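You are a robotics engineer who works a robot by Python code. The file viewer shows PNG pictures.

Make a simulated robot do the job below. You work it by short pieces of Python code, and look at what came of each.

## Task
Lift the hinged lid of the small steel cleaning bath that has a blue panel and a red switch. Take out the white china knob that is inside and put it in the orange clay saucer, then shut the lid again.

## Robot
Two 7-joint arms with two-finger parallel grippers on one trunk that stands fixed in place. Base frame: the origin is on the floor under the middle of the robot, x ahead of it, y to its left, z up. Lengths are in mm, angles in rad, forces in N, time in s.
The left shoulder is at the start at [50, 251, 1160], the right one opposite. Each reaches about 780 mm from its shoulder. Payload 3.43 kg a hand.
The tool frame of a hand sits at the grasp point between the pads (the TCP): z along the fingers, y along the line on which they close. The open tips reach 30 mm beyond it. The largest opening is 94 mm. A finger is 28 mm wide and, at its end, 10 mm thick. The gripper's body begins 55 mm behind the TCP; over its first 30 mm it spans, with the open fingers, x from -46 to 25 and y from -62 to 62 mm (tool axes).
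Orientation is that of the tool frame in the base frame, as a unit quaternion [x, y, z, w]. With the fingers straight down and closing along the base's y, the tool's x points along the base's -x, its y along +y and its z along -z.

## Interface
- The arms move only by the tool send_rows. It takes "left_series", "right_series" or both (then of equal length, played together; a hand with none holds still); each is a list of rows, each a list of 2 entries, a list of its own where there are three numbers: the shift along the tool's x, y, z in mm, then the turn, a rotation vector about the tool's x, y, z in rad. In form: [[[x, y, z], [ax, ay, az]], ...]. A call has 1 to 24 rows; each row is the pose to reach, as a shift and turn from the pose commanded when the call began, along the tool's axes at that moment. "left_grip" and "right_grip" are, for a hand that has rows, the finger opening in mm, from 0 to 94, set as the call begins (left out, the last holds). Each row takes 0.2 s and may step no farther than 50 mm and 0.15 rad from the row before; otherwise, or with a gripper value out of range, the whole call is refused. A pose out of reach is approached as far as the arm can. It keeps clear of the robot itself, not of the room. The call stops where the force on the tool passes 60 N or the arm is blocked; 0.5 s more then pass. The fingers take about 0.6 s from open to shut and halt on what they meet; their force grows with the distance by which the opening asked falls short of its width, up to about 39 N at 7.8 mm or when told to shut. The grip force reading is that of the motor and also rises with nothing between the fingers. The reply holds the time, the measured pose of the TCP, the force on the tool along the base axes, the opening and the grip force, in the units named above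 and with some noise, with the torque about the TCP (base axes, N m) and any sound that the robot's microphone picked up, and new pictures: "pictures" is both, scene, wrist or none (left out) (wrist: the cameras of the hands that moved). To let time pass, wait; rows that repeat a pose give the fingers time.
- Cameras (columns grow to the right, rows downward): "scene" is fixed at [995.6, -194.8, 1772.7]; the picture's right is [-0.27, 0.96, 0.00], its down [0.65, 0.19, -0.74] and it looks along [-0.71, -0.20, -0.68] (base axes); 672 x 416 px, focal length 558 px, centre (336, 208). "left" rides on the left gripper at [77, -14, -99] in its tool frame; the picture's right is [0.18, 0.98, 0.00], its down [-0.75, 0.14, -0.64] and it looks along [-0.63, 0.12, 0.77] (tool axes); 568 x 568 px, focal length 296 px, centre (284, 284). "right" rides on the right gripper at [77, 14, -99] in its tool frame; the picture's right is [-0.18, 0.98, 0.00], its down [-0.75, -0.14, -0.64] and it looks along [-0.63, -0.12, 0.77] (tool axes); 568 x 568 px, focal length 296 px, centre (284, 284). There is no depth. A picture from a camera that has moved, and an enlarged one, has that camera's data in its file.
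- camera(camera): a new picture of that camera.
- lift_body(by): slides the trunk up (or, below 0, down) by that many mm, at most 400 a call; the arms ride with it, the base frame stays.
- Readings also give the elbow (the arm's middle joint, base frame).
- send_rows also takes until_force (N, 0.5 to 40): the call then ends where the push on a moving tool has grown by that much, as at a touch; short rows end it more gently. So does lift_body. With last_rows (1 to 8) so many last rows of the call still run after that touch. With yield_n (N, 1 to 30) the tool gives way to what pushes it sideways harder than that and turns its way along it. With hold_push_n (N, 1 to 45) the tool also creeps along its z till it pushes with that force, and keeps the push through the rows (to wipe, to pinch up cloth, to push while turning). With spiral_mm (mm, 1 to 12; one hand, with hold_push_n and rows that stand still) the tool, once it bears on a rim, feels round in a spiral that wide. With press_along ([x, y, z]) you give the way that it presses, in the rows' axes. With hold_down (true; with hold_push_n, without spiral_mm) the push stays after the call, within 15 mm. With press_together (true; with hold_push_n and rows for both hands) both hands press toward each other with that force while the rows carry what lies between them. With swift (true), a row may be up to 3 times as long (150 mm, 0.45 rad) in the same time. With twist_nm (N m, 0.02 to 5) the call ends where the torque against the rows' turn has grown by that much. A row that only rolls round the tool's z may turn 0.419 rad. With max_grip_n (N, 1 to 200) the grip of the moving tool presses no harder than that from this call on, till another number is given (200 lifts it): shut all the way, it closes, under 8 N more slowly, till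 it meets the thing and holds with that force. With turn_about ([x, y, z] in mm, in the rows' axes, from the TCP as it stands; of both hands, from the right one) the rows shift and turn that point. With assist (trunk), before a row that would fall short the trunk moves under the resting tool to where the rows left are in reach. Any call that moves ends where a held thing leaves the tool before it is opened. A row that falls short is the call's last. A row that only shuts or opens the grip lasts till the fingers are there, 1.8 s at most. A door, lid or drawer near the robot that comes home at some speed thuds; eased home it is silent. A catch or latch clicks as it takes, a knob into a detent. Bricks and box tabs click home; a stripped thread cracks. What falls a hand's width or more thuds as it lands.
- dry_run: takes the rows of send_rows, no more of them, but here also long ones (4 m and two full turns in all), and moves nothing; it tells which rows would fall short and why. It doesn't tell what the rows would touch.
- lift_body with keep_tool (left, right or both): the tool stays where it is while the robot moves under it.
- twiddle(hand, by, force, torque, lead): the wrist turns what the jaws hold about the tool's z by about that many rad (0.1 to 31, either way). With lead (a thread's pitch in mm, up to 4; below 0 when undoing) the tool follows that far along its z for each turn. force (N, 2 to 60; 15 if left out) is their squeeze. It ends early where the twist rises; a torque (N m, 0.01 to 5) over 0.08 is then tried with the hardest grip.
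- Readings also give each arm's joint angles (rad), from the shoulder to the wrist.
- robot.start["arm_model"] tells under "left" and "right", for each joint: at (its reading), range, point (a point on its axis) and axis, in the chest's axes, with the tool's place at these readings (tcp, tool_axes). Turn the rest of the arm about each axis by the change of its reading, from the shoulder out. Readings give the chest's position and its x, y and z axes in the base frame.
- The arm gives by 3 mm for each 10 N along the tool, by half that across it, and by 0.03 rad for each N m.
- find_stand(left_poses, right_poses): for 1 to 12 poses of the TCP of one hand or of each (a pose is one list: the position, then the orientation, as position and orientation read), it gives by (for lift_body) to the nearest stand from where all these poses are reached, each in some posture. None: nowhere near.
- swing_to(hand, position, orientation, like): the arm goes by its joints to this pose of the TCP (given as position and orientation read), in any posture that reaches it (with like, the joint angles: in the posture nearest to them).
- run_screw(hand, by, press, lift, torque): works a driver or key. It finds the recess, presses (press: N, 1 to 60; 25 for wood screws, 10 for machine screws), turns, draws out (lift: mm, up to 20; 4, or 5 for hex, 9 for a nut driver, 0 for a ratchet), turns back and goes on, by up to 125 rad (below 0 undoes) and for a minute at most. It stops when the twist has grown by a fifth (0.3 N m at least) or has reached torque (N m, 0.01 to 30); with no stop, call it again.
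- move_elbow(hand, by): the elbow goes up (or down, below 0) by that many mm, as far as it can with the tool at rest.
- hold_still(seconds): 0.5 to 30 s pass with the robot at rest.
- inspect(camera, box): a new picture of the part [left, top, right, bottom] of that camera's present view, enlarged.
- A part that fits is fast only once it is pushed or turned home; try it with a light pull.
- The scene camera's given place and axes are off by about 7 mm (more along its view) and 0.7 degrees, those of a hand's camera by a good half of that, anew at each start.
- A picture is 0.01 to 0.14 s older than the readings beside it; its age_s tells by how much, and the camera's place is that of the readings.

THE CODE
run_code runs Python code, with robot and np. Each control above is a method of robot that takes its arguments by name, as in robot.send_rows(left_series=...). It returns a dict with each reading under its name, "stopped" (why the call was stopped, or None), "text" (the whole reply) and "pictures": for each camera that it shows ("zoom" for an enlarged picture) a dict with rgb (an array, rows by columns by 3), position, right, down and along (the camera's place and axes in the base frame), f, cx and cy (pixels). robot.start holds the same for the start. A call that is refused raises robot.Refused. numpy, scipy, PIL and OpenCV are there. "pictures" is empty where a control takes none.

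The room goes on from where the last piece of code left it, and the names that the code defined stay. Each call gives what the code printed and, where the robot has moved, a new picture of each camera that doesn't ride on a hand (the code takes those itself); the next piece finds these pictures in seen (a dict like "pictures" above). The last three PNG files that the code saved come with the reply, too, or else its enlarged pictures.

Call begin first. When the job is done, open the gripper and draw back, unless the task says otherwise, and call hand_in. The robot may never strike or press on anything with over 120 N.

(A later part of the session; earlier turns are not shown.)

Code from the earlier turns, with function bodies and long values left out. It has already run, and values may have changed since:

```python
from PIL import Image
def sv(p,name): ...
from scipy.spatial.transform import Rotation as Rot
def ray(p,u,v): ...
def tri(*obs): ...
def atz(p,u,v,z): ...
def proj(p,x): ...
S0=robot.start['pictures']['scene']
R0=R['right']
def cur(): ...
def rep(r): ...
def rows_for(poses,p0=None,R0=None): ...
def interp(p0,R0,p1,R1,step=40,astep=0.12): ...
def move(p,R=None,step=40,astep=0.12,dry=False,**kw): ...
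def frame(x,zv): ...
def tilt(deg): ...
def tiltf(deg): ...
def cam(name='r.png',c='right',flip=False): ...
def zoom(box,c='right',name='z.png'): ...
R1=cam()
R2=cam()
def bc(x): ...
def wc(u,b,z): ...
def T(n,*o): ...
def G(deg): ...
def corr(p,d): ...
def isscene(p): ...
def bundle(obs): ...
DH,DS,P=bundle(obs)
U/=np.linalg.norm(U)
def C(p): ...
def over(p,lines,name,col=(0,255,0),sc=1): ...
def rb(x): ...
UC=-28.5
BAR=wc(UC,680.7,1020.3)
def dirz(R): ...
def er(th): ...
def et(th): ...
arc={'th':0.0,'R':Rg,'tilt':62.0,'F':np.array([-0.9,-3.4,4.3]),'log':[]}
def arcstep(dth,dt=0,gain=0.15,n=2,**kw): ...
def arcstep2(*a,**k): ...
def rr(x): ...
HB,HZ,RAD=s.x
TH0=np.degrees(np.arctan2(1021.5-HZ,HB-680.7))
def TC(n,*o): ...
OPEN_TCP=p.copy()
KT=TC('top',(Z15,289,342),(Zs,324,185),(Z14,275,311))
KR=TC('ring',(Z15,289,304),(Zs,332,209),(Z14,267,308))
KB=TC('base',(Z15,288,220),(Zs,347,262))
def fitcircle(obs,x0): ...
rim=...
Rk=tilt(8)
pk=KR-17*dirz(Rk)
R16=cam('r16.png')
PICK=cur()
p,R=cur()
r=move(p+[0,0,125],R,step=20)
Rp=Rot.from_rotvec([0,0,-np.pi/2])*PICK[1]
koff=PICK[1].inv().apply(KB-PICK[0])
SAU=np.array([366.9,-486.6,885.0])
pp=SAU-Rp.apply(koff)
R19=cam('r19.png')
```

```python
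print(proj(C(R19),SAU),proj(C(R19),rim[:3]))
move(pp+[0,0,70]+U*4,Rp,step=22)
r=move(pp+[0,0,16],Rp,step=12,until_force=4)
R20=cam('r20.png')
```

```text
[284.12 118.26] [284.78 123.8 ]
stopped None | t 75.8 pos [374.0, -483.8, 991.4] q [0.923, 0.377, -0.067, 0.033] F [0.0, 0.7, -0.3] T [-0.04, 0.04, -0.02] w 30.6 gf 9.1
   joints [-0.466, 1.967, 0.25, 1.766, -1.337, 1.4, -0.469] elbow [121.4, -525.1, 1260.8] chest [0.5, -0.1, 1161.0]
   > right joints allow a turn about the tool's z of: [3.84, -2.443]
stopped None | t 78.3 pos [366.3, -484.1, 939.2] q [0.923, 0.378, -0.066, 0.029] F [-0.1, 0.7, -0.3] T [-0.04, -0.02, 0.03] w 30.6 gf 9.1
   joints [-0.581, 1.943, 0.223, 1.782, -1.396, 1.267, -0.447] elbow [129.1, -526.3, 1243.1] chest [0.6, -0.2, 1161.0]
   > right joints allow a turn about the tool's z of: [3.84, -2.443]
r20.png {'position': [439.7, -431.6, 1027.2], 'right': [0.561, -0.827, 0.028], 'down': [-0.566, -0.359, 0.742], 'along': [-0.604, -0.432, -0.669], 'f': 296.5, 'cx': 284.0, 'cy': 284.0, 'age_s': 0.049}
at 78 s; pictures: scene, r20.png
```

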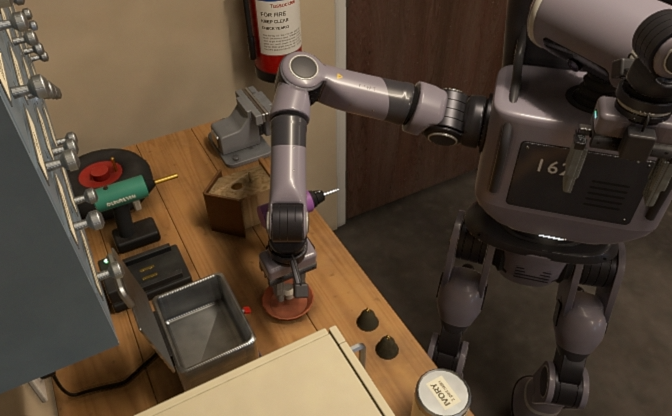

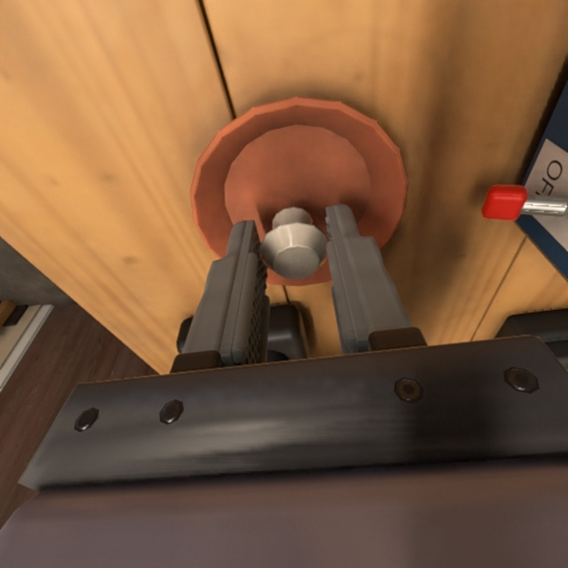

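```python
p,R=cur()
r=move([pp[0],pp[1],930],R,step=4,until_force=2.5)
if not r['stopped']:
    r=move([pp[0],pp[1],912],R,step=1.0,until_force=2.0)
r=rep(robot.hold_still(seconds=0.6));print(r.get('right_mean force'))
R21=cam('r21.png')
Zs=zoom([250,260,330,330],c='scene',name='zs.png')
```

```text
stopped None | t 79.3 pos [367.8, -488.8, 930.0] q [0.923, 0.378, -0.066, 0.029] F [-0.4, 0.0, -0.8] T [-0.04, 0.0, -0.05] w 30.6 gf 8.7
   joints [-0.623, 1.951, 0.232, 1.759, -1.393, 1.239, -0.457] elbow [131.7, -525.5, 1245.3] chest [0.6, -0.2, 1161.0]
   > right joints allow a turn about the tool's z of: [3.84, -2.443]
stopped stopped in row 9 (right hand): the force on the tool changed by as much as was asked; the commanded pose now lies on the row's line, as far along as the tool got | t 81.7 pos [368.7, -486.4, 924.0] q [0.923, 0.378, -0.066, 0.028] F [-0.1, 0.6, 0.7] T [-0.02, 0.04, 0.01] w 30.6 gf 8.8
   joints [-0.648, 1.957, 0.234, 1.759, -1.396, 1.216, -0.452] elbow [132.9, -523.5, 1241.3] chest [0.5, -0.2, 1161.0]
   > right joints allow a turn about the tool's z of: [3.84, -2.443]
   > stopped in row 9 (right hand): the force on the tool changed by as much as was asked; the commanded pose now lies on the row's line, as far along as the tool got
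stopped None | t 82.3 pos [368.7, -486.5, 924.0] q [0.923, 0.378, -0.066, 0.028] F [-0.2, 0.7, 0.1] T [0.02, -0.01, 0.01] w 30.6 gf 8.6
   joints [-0.648, 1.957, 0.234, 1.759, -1.396, 1.216, -0.452] elbow [132.9, -523.5, 1241.3] chest [0.5, -0.2, 1161.0]
[0.14, 0.13, 0.06]
r21.png {'position': [442.7, -433.9, 1011.9], 'right': [0.561, -0.827, 0.029], 'down': [-0.565, -0.358, 0.743], 'along': [-0.604, -0.434, -0.668], 'f': 296.5, 'cx': 284.0, 'cy': 284.0, 'age_s': 0.053}
zs.png {'position': [995.6, -194.8, 1772.7], 'right': [-0.274, 0.962, 0.0], 'down': [0.652, 0.186, -0.735], 'along': [-0.707, -0.202, -0.678], 'f': 3317.3, 'cx': 609.4, 'cy': -309.0, 'age_s': 0.03}
at 82 s; pictures: scene, r21.png, zs.png
```

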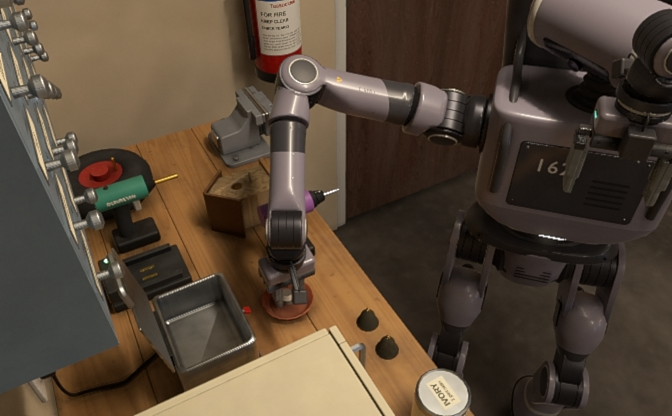

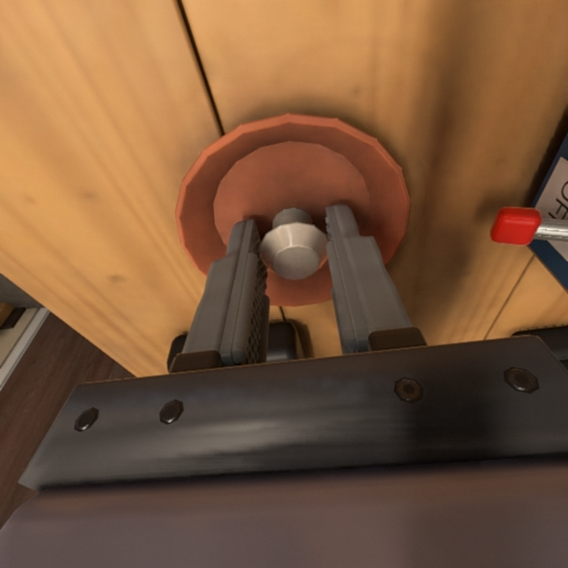

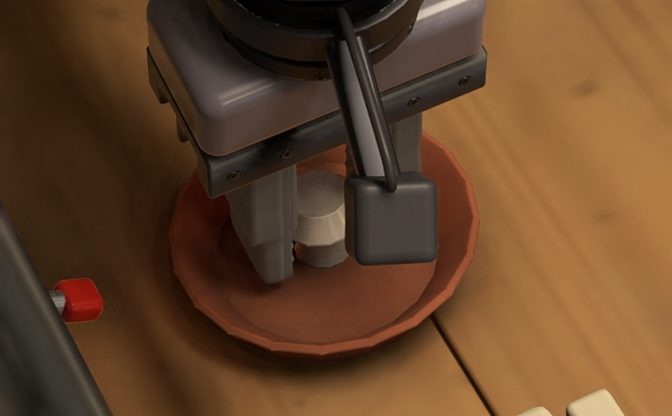

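```python
p,R=cur()
d=R.inv().apply([0,0,-0.5]).tolist()
for i in range(4):
    r=rep(robot.send_rows(right_series=[[d,[0,0,0]]]*5));print(r.get('right_mean force'))
    if r['right_mean force'][2]>0.7:break
```

```text
stopped None | t 83.3 pos [368.4, -485.0, 923.9] q [0.923, 0.379, -0.066, 0.029] F [-0.8, 0.1, 3.4] T [-0.04, -0.05, 0.0] w 30.6 gf 9.0
   joints [-0.648, 1.957, 0.234, 1.763, -1.4, 1.215, -0.447] elbow [138.7, -523.2, 1244.2] chest [0.4, -0.1, 1161.0]
   > right joints allow a turn about the tool's z of: [3.84, -2.443]
[0.08, -0.57, 2.29]
at 83 s; pictures: scene
```

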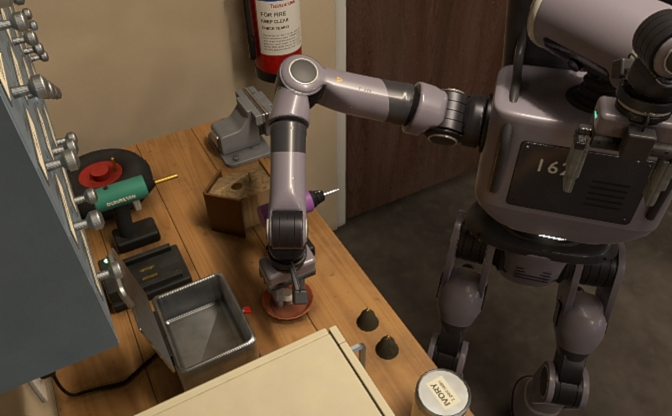

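```python
rep(robot.send_rows(right_series=[[[0,0,0],[0,0,0]]]*4,right_grip=44))
p,R=cur()
move(p+[0,0,40]+U*3,R,step=10)
R22=cam('r22.png')
move(wc(-60,606,1110),R,step=25)
Zs=zoom([250,260,330,330],c='scene',name='zs.png')
```

```text
stopped None | t 84.7 pos [368.3, -486.3, 922.9] q [0.923, 0.379, -0.066, 0.029] F [0.1, -0.6, -0.2] T [0.02, 0.05, -0.01] w 43.9 gf 0.1
   joints [-0.651, 1.958, 0.234, 1.763, -1.4, 1.211, -0.445] elbow [137.6, -525.8, 1240.7] chest [0.5, -0.2, 1161.0]
   > right joints allow a turn about the tool's z of: [3.84, -2.443]
stopped None | t 86.1 pos [369.7, -483.0, 963.1] q [0.923, 0.378, -0.065, 0.029] F [0.1, 0.3, -0.6] T [-0.01, 0.01, 0.0] w 43.9 gf 0.1
   joints [-0.525, 1.96, 0.227, 1.777, -1.361, 1.319, -0.459] elbow [124.7, -522.4, 1250.8] chest [0.5, -0.2, 1161.0]
   > right joints allow a turn about the tool's z of: [3.84, -2.443]
r22.png {'position': [443.6, -430.5, 1048.8], 'right': [0.56, -0.828, 0.031], 'down': [-0.568, -0.357, 0.742], 'along': [-0.603, -0.433, -0.67], 'f': 296.5, 'cx': 284.0, 'cy': 284.0, 'age_s': 0.043}
stopped None | t 87.8 pos [385.7, -473.2, 1107.6] q [0.923, 0.378, -0.065, 0.028] F [-0.4, -0.5, -0.3] T [0.0, -0.01, 0.01] w 43.9 gf 0.1
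   joints [-0.33, 2.124, 0.335, 1.63, -1.133, 1.62, -0.552] elbow [121.4, -500.6, 1307.0] chest [0.5, -0.3, 1161.0]
   > right joints allow a turn about the tool's z of: [3.84, -2.443]
zs.png {'position': [995.6, -194.8, 1772.7], 'right': [-0.274, 0.962, 0.0], 'down': [0.652, 0.186, -0.735], 'along': [-0.707, -0.202, -0.678], 'f': 3317.3, 'cx': 609.4, 'cy': -309.0, 'age_s': 0.039}
at 88 s; pictures: scene, r22.png, zs.png
```

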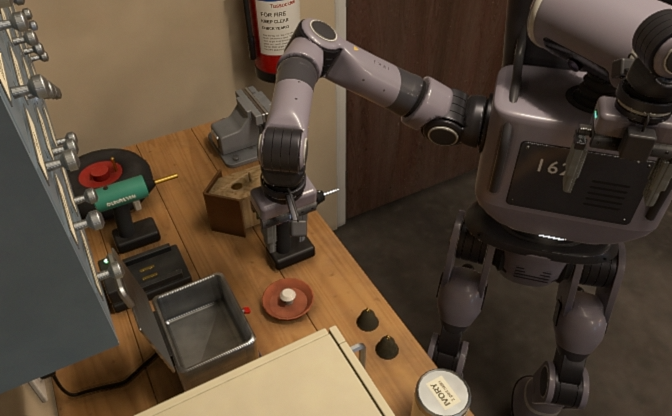

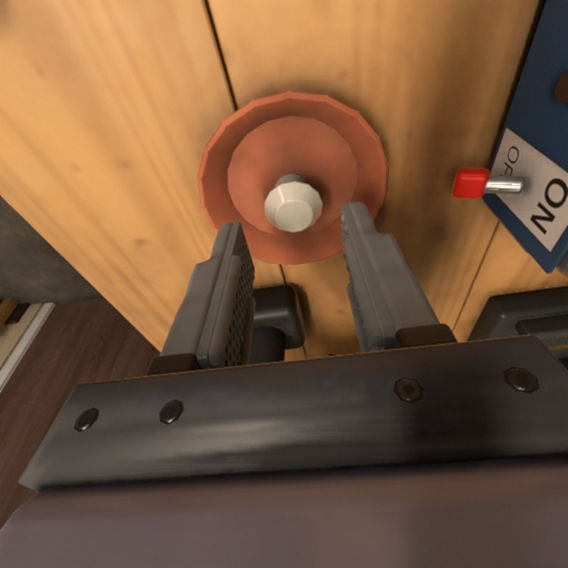

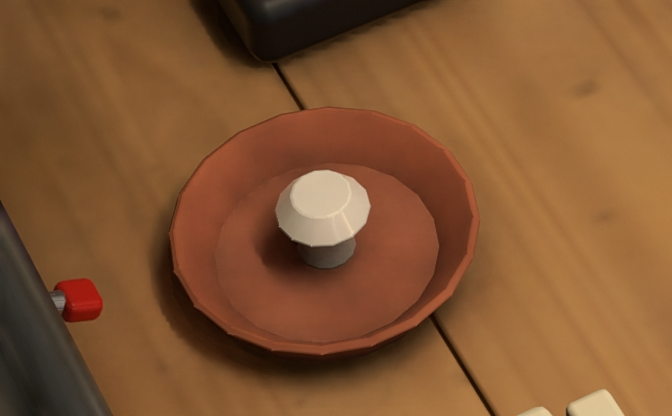

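```python
Ro=G(58.7)
move(wc(UC,700,1180),G(35),step=30,right_grip=21)
move(OPEN_TCP-70*dirz(Ro),Ro,step=30)
r=move(OPEN_TCP-28*dirz(Ro),Ro,step=12,until_force=4)
R23=cam('r23.png')
ob=OPEN_TCP+12*dirz(Ro);print(bc(ob))
over(R23,[[ob-U*40,ob+U*40]],'r23.png')
```

```text
stopped None | t 89.4 pos [476.9, -516.4, 1184.3] q [0.881, 0.365, 0.116, 0.278] F [-0.4, 0.1, -0.7] T [-0.01, 0.01, -0.04] w 23.0 gf 0.1
   joints [-0.274, 2.171, 0.377, 1.611, -1.534, 1.283, -0.469] elbow [113.7, -493.0, 1321.2] chest [0.0, 0.0, 1160.3]
   > right joints allow a turn about the tool's z of: [3.491, -2.443]
stopped None | t 91.2 pos [550.3, -591.5, 1221.5] q [0.805, 0.334, 0.184, 0.454] F [-0.4, 0.2, -0.2] T [0.01, -0.01, -0.02] w 23.0 gf 0.1
   joints [-0.433, 2.239, 0.347, 1.396, -1.876, 0.948, -0.374] elbow [147.1, -481.6, 1328.4] chest [0.0, 0.0, 1160.3]
   > right joints allow a turn about the tool's z of: [3.491, -2.618]
stopped None | t 93.2 pos [575.4, -618.0, 1203.7] q [0.804, 0.336, 0.19, 0.451] F [0.0, -0.7, -0.5] T [-0.01, 0.0, 0.03] w 21.8 gf 0.0
   joints [-0.583, 2.258, 0.38, 1.227, -1.82, 0.838, -0.44] elbow [172.7, -478.8, 1312.4] chest [0.0, -0.1, 1160.3]
   > right joints allow a turn about the tool's z of: [3.491, -2.618]
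r23.png {'position': [575.1, -508.5, 1267.9], 'right': [0.232, -0.495, 0.837], 'down': [-0.972, -0.098, 0.212], 'along': [-0.023, -0.863, -0.504], 'f': 296.5, 'cx': 284.0, 'cy': 284.0, 'age_s': 0.028}
[ -28.5   878.26 1182.07]
at 93 s; pictures: scene, r23.png
```

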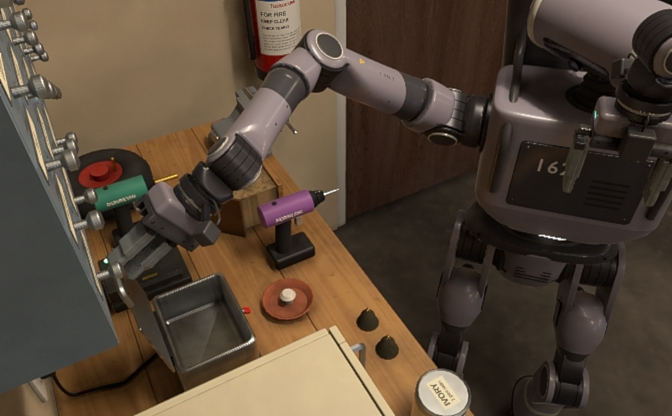

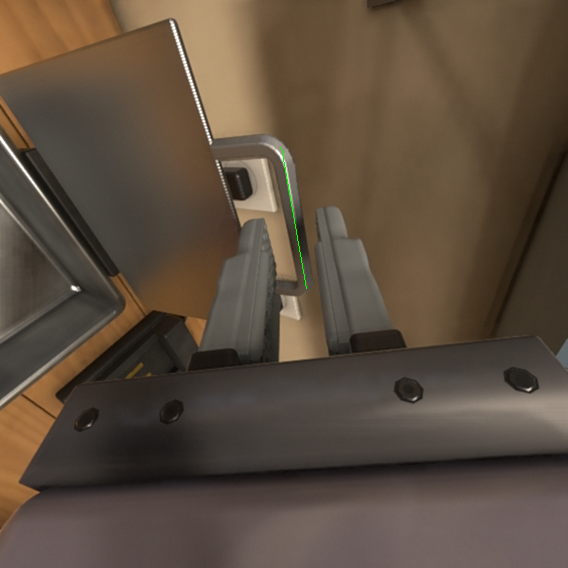

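```python
r=move(OPEN_TCP+np.array([0,0,0.5]),Ro,step=7,until_force=3)
if not r['stopped']:
    rep(robot.send_rows(right_series=[[[0,0,0],[0,0,0]]]*3,right_grip=0,max_grip_n=12))
    r=rep(robot.hold_still(seconds=0.6))
    p,R=cur();bar=bc(p+12*dirz(R))
    arc.update(th=np.degrees(np.arctan2(bar[2]-HZ,HB-bar[1]))-TH0,R=Ro,tilt=58.7,F=np.array(r.get('right_mean force',r['right_ft_force'])))
    print(arc['th'],arc['F'])
    for d in [-2,-3,-5,-5,-5,-5]:
        r=arcstep2(d,gain=0.2)
        if r['stopped'] or np.linalg.norm(arc['F'])>9:break
R24=cam('r24.png')
```

```text
stopped None | t 94.9 pos [592.3, -633.1, 1188.8] q [0.806, 0.332, 0.188, 0.452] F [0.3, 0.6, -1.4] T [0.0, 0.02, 0.0] w 21.8 gf 0.0
   joints [-0.702, 2.286, 0.408, 1.094, -1.768, 0.777, -0.483] elbow [194.2, -469.1, 1301.9] chest [-0.1, 0.0, 1160.3]
   > right joints allow a turn about the tool's z of: [3.491, -2.443]
stopped None | t 96.6 pos [592.2, -633.0, 1189.0] q [0.806, 0.327, 0.189, 0.455] F [-0.1, -0.3, 0.3] T [0.06, -0.03, -0.06] w 9.5 gf 21.5
   joints [-0.7, 2.29, 0.403, 1.1, -1.78, 0.777, -0.461] elbow [194.2, -469.1, 1301.9] chest [-0.1, 0.0, 1160.3]
   > right joints allow a turn about the tool's z of: [3.491, -2.443]
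stopped None | t 97.2 pos [592.2, -633.1, 1189.0] q [0.806, 0.327, 0.189, 0.455] F [1.6, 0.0, -0.2] T [0.02, -0.04, -0.04] w 9.5 gf 21.7
   joints [-0.7, 2.29, 0.403, 1.1, -1.78, 0.777, -0.461] elbow [194.2, -469.1, 1301.9] chest [-0.1, 0.0, 1160.3]
101.02182009826295 [0.1  0.09 0.2 ]
th 99.0 meas 99.2 r 165.7 bar [ -28.42  871.79 1184.43] Fr 0.6 Ft 1.4 Fu 0.6 w 9.5 gf 21.2 stop None []
th 96.0 meas 96.5 r 165.6 bar [ -28.06  864.08 1185.43] Fr -0.5 Ft -0.4 Fu 0.9 w 9.5 gf 21.9 stop None []
th 91.0 meas 91.6 r 165.2 bar [ -28.37  849.79 1186.12] Fr -1.7 Ft 2.2 Fu -0.6 w 9.5 gf 21.4 stop None []
th 86.0 meas 86.3 r 164.8 bar [ -28.18  834.45 1185.52] Fr -0.8 Ft 0.2 Fu -1.1 w 9.5 gf 21.7 stop None []
th 81.0 meas 81.3 r 165.2 bar [ -27.77  820.3  1184.42] Fr 0.8 Ft 1.4 Fu -1.4 w 9.5 gf 20.9 stop None []
th 76.0 meas 76.4 r 163.9 bar [ -28.57  806.67 1180.44] Fr -0.4 Ft 0.9 Fu -1.3 w 9.5 gf 21.9 stop None []
r24.png {'position': [544.4, -474.4, 1250.4], 'right': [0.218, -0.492, 0.843], 'down': [-0.975, -0.082, 0.205], 'along': [-0.032, -0.867, -0.498], 'f': 296.5, 'cx': 284.0, 'cy': 284.0, 'age_s': 0.04}
at 104 s; pictures: scene, r24.png
```

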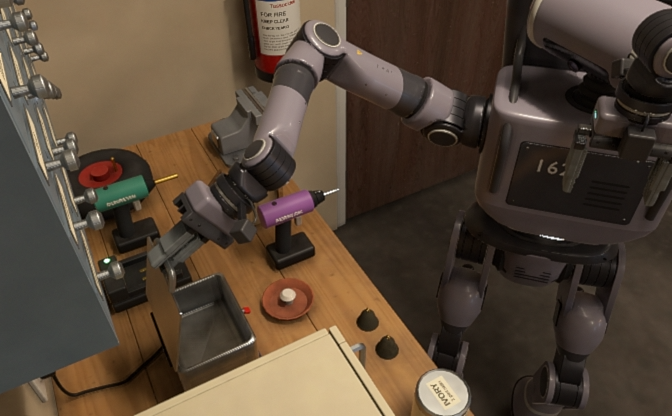

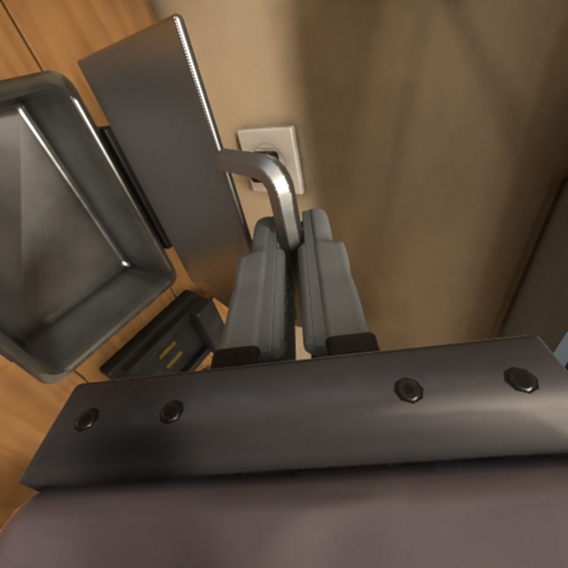

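```python
for d in [-5]*13+[-4,-3]:
    r=arcstep2(d,gain=0.2)
    if r['stopped'] or np.linalg.norm(arc['F'])>8:break
rep(r)
R25=cam('r25.png')
```

```text
th 71.0 meas 71.3 r 165.8 bar [ -30.27  791.96 1178.13] Fr -1.7 Ft -0.0 Fu 0.5 w 9.5 gf 21.8 stop None []
th 66.0 meas 66.5 r 165.4 bar [ -29.22  779.16 1172.83] Fr 0.1 Ft -0.6 Fu 1.4 w 9.5 gf 21.4 stop None []
th 61.0 meas 61.5 r 165.2 bar [ -28.52  766.43 1166.43] Fr -0.3 Ft 1.1 Fu 1.3 w 9.5 gf 21.0 stop None []
th 56.0 meas 56.5 r 165.0 bar [ -28.13  754.14 1158.95] Fr 1.6 Ft 0.1 Fu -2.0 w 9.5 gf 21.2 stop None []
th 51.0 meas 51.3 r 165.2 bar [ -29.    741.69 1150.15] Fr 0.9 Ft 0.3 Fu -2.8 w 9.5 gf 21.1 stop None []
th 46.0 meas 46.3 r 165.1 bar [ -27.72  730.94 1140.65] Fr 1.4 Ft 0.6 Fu -1.5 w 9.5 gf 21.4 stop None []
th 41.0 meas 41.3 r 166.0 bar [ -27.59  720.35 1130.97] Fr 1.1 Ft 1.6 Fu -0.4 w 9.5 gf 21.1 stop None []
th 36.0 meas 36.1 r 163.8 bar [ -28.85  712.61 1117.91] Fr -0.2 Ft 0.9 Fu 0.8 w 9.5 gf 21.9 stop None []
th 31.0 meas 31.0 r 164.6 bar [ -28.61  703.92 1106.22] Fr 1.2 Ft -0.2 Fu 0.4 w 9.5 gf 21.9 stop None []
th 26.0 meas 26.4 r 165.0 bar [ -29.06  697.13 1094.72] Fr 0.1 Ft 1.0 Fu -1.2 w 9.5 gf 21.4 stop None []
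th 21.0 meas 21.3 r 163.1 bar [ -28.92  692.88 1080.72] Fr -0.5 Ft -0.3 Fu 0.2 w 9.5 gf 21.2 stop None []
th 16.0 meas 16.3 r 165.3 bar [ -27.89  686.19 1067.75] Fr -0.1 Ft 0.5 Fu -2.1 w 9.5 gf 21.9 stop None []
th 11.0 meas 11.8 r 164.0 bar [ -28.52  684.28 1055.16] Fr -1.9 Ft 0.2 Fu -0.6 w 9.5 gf 22.0 stop None []
th 7.0 meas 7.4 r 165.1 bar [ -29.11  681.02 1042.64] Fr -0.4 Ft 0.2 Fu -1.0 w 9.5 gf 21.7 stop None []
th 4.0 meas 4.3 r 165.1 bar [ -28.51  680.04 1033.76] Fr -0.1 Ft 0.9 Fu 0.1 w 9.5 gf 21.8 stop None []
stopped None | t 120.4 pos [453.0, -494.1, 1039.9] q [0.804, 0.331, 0.185, 0.458] F [0.2, -0.1, 0.9] T [-0.28, 0.1, 0.03] w 9.5 gf 21.8
   joints [-0.447, 2.016, 0.147, 2.138, -2.513, 1.234, 0.37] elbow [123.1, -520.0, 1268.2] chest [1.0, 0.0, 1158.8]
   > right joints allow a turn about the tool's z of: [2.967, -3.84]
r25.png {'position': [454.0, -386.1, 1102.9], 'right': [0.226, -0.485, 0.845], 'down': [-0.974, -0.083, 0.213], 'along': [-0.033, -0.871, -0.491], 'f': 296.5, 'cx': 284.0, 'cy': 284.0, 'age_s': 0.035}
at 120 s; pictures: scene, r25.png
```

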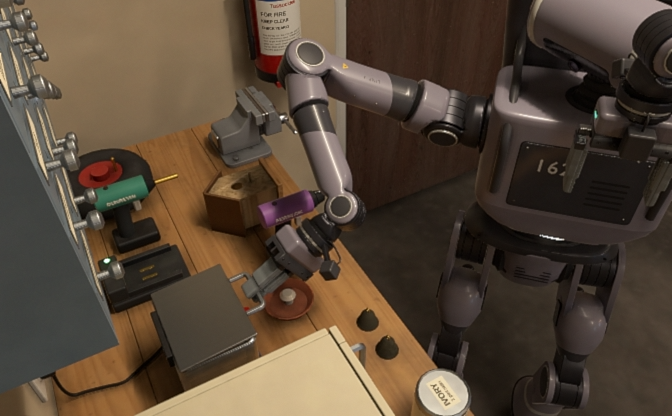

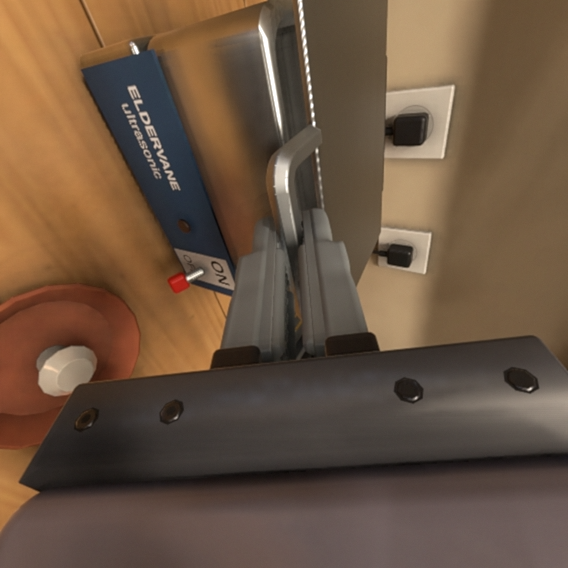

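```python
for d in [-1.5,-1,-0.7,-0.5,-0.4,-0.4,-0.4,-0.4]:
    r=arcstep2(d,gain=0.15)
    print(arc['F'])
    if r['stopped'] or arc['F']@et(arc['th'])>2.5:break
rep(r)
```

```text
th 2.5 meas 3.0 r 164.9 bar [ -28.92  680.04 1030.16] Fr -2.1 Ft 0.5 Fu -0.4 w 9.5 gf 21.6 stop None []
[ 0.77 -1.53  0.48]
th 1.5 meas 1.8 r 163.9 bar [ -28.79  680.87 1026.73] Fr 1.5 Ft -0.2 Fu 1.1 w 9.5 gf 21.5 stop None []
[0.34 0.37 0.32]
th 0.8 meas 0.9 r 164.5 bar [ -28.72  680.23 1024.13] Fr 2.1 Ft 0.5 Fu 2.0 w 9.5 gf 21.8 stop None []
[-0.17  2.47  0.21]
th 0.3 meas 0.6 r 165.4 bar [ -29.29  679.26 1023.36] Fr 0.8 Ft -0.0 Fu 0.8 w 9.5 gf 21.7 stop None []
[0.37 0.52 0.34]
th -0.1 meas 0.2 r 164.9 bar [ -28.11  679.76 1021.98] Fr -0.6 Ft 0.2 Fu 0.6 w 9.5 gf 21.7 stop None []
[0.21 0.35 0.24]
th -0.5 meas 0.1 r 164.9 bar [ -28.09  679.75 1021.76] Fr 1.8 Ft 2.6 Fu 2.5 w 9.5 gf 21.4 stop None []
[-0.14  2.4   2.03]
th -0.9 meas 0.1 r 164.9 bar [ -28.09  679.75 1021.66] Fr 0.1 Ft 3.4 Fu -0.6 w 9.5 gf 21.3 stop None []
[ 0.02 -0.05  3.97]
stopped None | t 128.1 pos [453.1, -493.6, 1027.8] q [0.804, 0.331, 0.185, 0.458] F [-0.5, -0.3, 3.4] T [-0.23, 0.19, 0.09] w 9.5 gf 21.3
   joints [-0.499, 2.014, 0.157, 2.135, -2.552, 1.232, 0.407] elbow [130.5, -517.2, 1264.5] chest [0.8, 0.2, 1158.8]
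   > right joints allow a turn about the tool's z of: [2.793, -3.84]
at 128 s; pictures: scene
```

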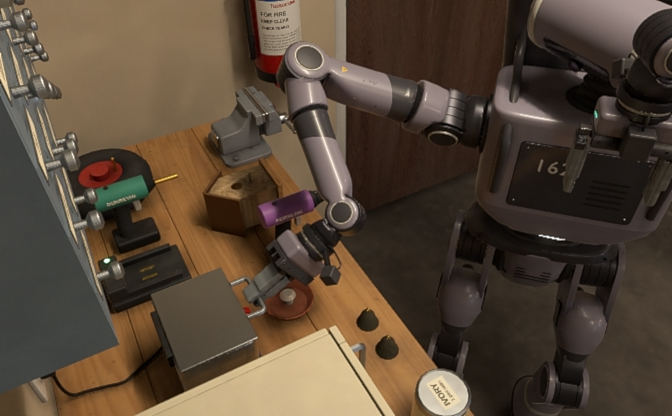

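```python
rep(robot.send_rows(right_series=[[[0,0,0],[0,0,0]]]*4,right_grip=30))
p,R=cur()
r=move(p-55*dirz(R),R,step=12,until_force=4)
if not r['stopped']:
    move(wc(-20,610,1160),G(50),step=30)
    rep(robot.send_rows(right_series=[[[0,0,0],[0,0,0]]]*4,right_grip=94))
    R26=cam('r26.png')
    over(R26,[[BAR-U*40,BAR+U*40],[P['fl'],P['fr'],P['br'],P['bl'],P['fl']],[P['switch']]],'r26.png')
    move(wc(-20,520,1280),G(25),step=30)
    rep(robot.hold_still(seconds=2))
    Ze=zoom([130,230,370,416],c='scene',name='ze.png')
    Se=robot.camera(camera='scene')['pictures']['scene']
    Image.fromarray(np.clip(np.abs(Se['rgb'].astype(int)-S0['rgb'].astype(int))*3,0,255).astype('uint8')).save('diff.png')
```

```text
stopped None | t 129.9 pos [453.1, -493.6, 1027.8] q [0.803, 0.332, 0.184, 0.458] F [0.2, 0.6, 0.5] T [0.0, 0.01, 0.05] w 29.2 gf 0.1
   joints [-0.497, 2.016, 0.155, 2.136, -2.552, 1.234, 0.405] elbow [130.0, -519.3, 1264.4] chest [1.0, -0.1, 1158.8]
   > right joints allow a turn about the tool's z of: [2.793, -3.84]
stopped None | t 132.5 pos [418.7, -461.0, 1054.1] q [0.805, 0.333, 0.184, 0.455] F [-0.1, 0.1, 0.5] T [-0.01, 0.01, 0.01] w 29.2 gf 0.1
   joints [-0.335, 2.005, 0.126, 2.313, -2.47, 1.37, 0.394] elbow [110.5, -519.3, 1273.4] chest [1.0, 0.0, 1158.8]
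   > right joints allow a turn about the tool's z of: [2.793, -3.84]
stopped None | t 133.9 pos [416.7, -444.8, 1161.5] q [0.839, 0.342, 0.168, 0.389] F [-0.6, 0.0, -0.9] T [0.03, 0.01, 0.01] w 29.2 gf 0.1
   joints [-0.051, 2.094, 0.276, 2.187, -1.908, 1.386, 0.04] elbow [77.5, -506.7, 1313.9] chest [1.0, -0.3, 1158.8]
   > right joints allow a turn about the tool's z of: [2.967, -3.142]
stopped None | t 135.7 pos [417.0, -445.0, 1161.5] q [0.839, 0.345, 0.163, 0.388] F [-0.5, 0.1, 0.2] T [0.0, 0.01, 0.04] w 93.7 gf 0.1
   joints [-0.054, 2.098, 0.278, 2.182, -1.902, 1.386, 0.035] elbow [76.3, -505.1, 1312.1] chest [1.0, -0.1, 1158.8]
   > right joints allow a turn about the tool's z of: [2.967, -3.142]
r26.png {'position': [424.8, -343.3, 1236.9], 'right': [0.314, -0.583, 0.75], 'down': [-0.946, -0.12, 0.302], 'along': [-0.086, -0.804, -0.589], 'f': 296.5, 'cx': 284.0, 'cy': 284.0, 'age_s': 0.028}
stopped None | t 137.3 pos [354.9, -382.3, 1279.8] q [0.902, 0.373, 0.084, 0.203] F [0.6, 0.2, -1.0] T [0.02, 0.01, 0.01] w 93.7 gf 0.0
   joints [0.04, 2.302, 0.555, 1.836, -1.119, 1.7, -0.281] elbow [60.7, -466.0, 1366.8] chest [1.0, -0.2, 1158.8]
   > right joints allow a turn about the tool's z of: [3.316, -2.793]
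stopped None | t 139.3 pos [355.1, -382.5, 1279.5] q [0.902, 0.371, 0.084, 0.204] F [-0.1, 1.2, 0.5] T [0.01, 0.0, -0.01] w 93.7 gf 0.0
   joints [0.04, 2.3, 0.555, 1.836, -1.121, 1.7, -0.281] elbow [58.6, -467.0, 1365.2] chest [1.0, -0.1, 1158.8]
ze.png {'position': [995.6, -194.8, 1772.7], 'right': [-0.274, 0.962, 0.0], 'down': [0.652, 0.186, -0.735], 'along': [-0.707, -0.202, -0.678], 'f': 1248.5, 'cx': 528.3, 'cy': -49.2, 'age_s': 0.044}
at 139 s; pictures: scene, r26.png, ze.png, diff.png
```

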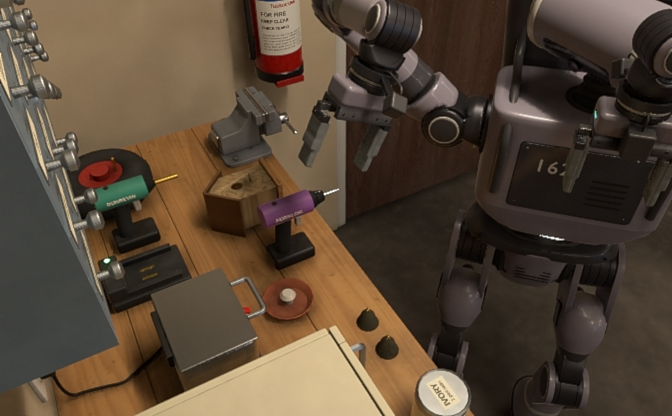

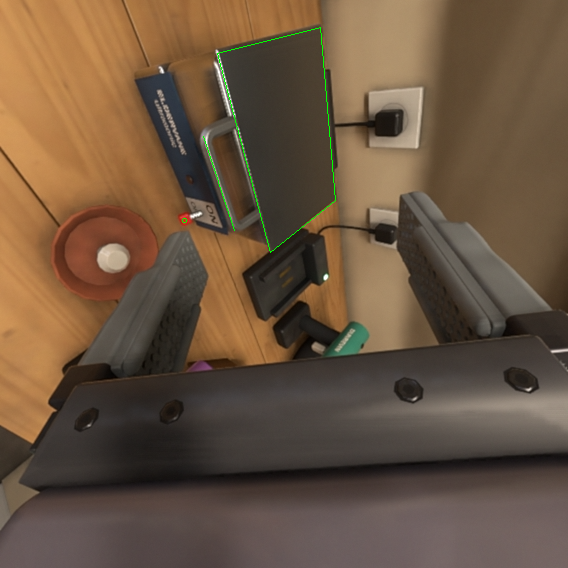

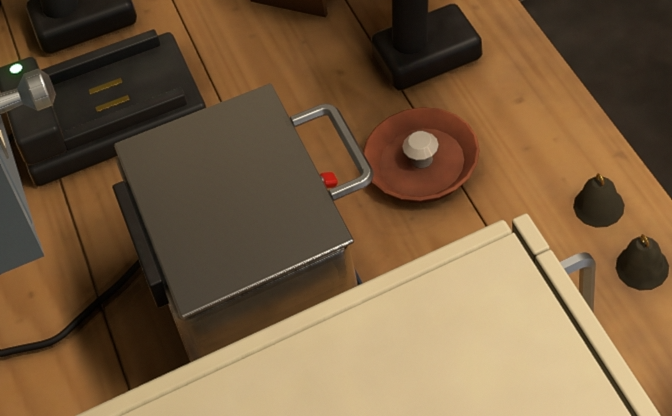

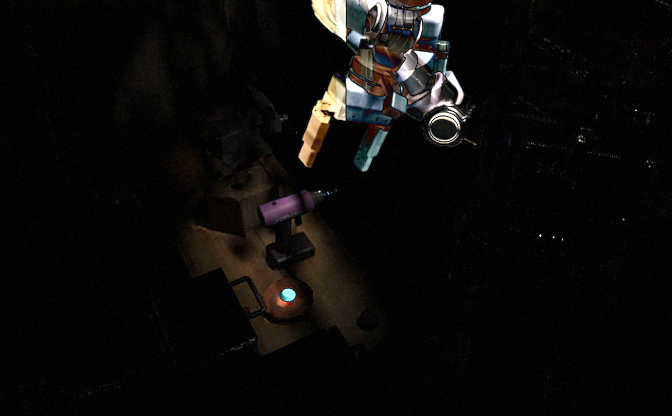

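Request:
hand_in()

```text
Handed in.
```

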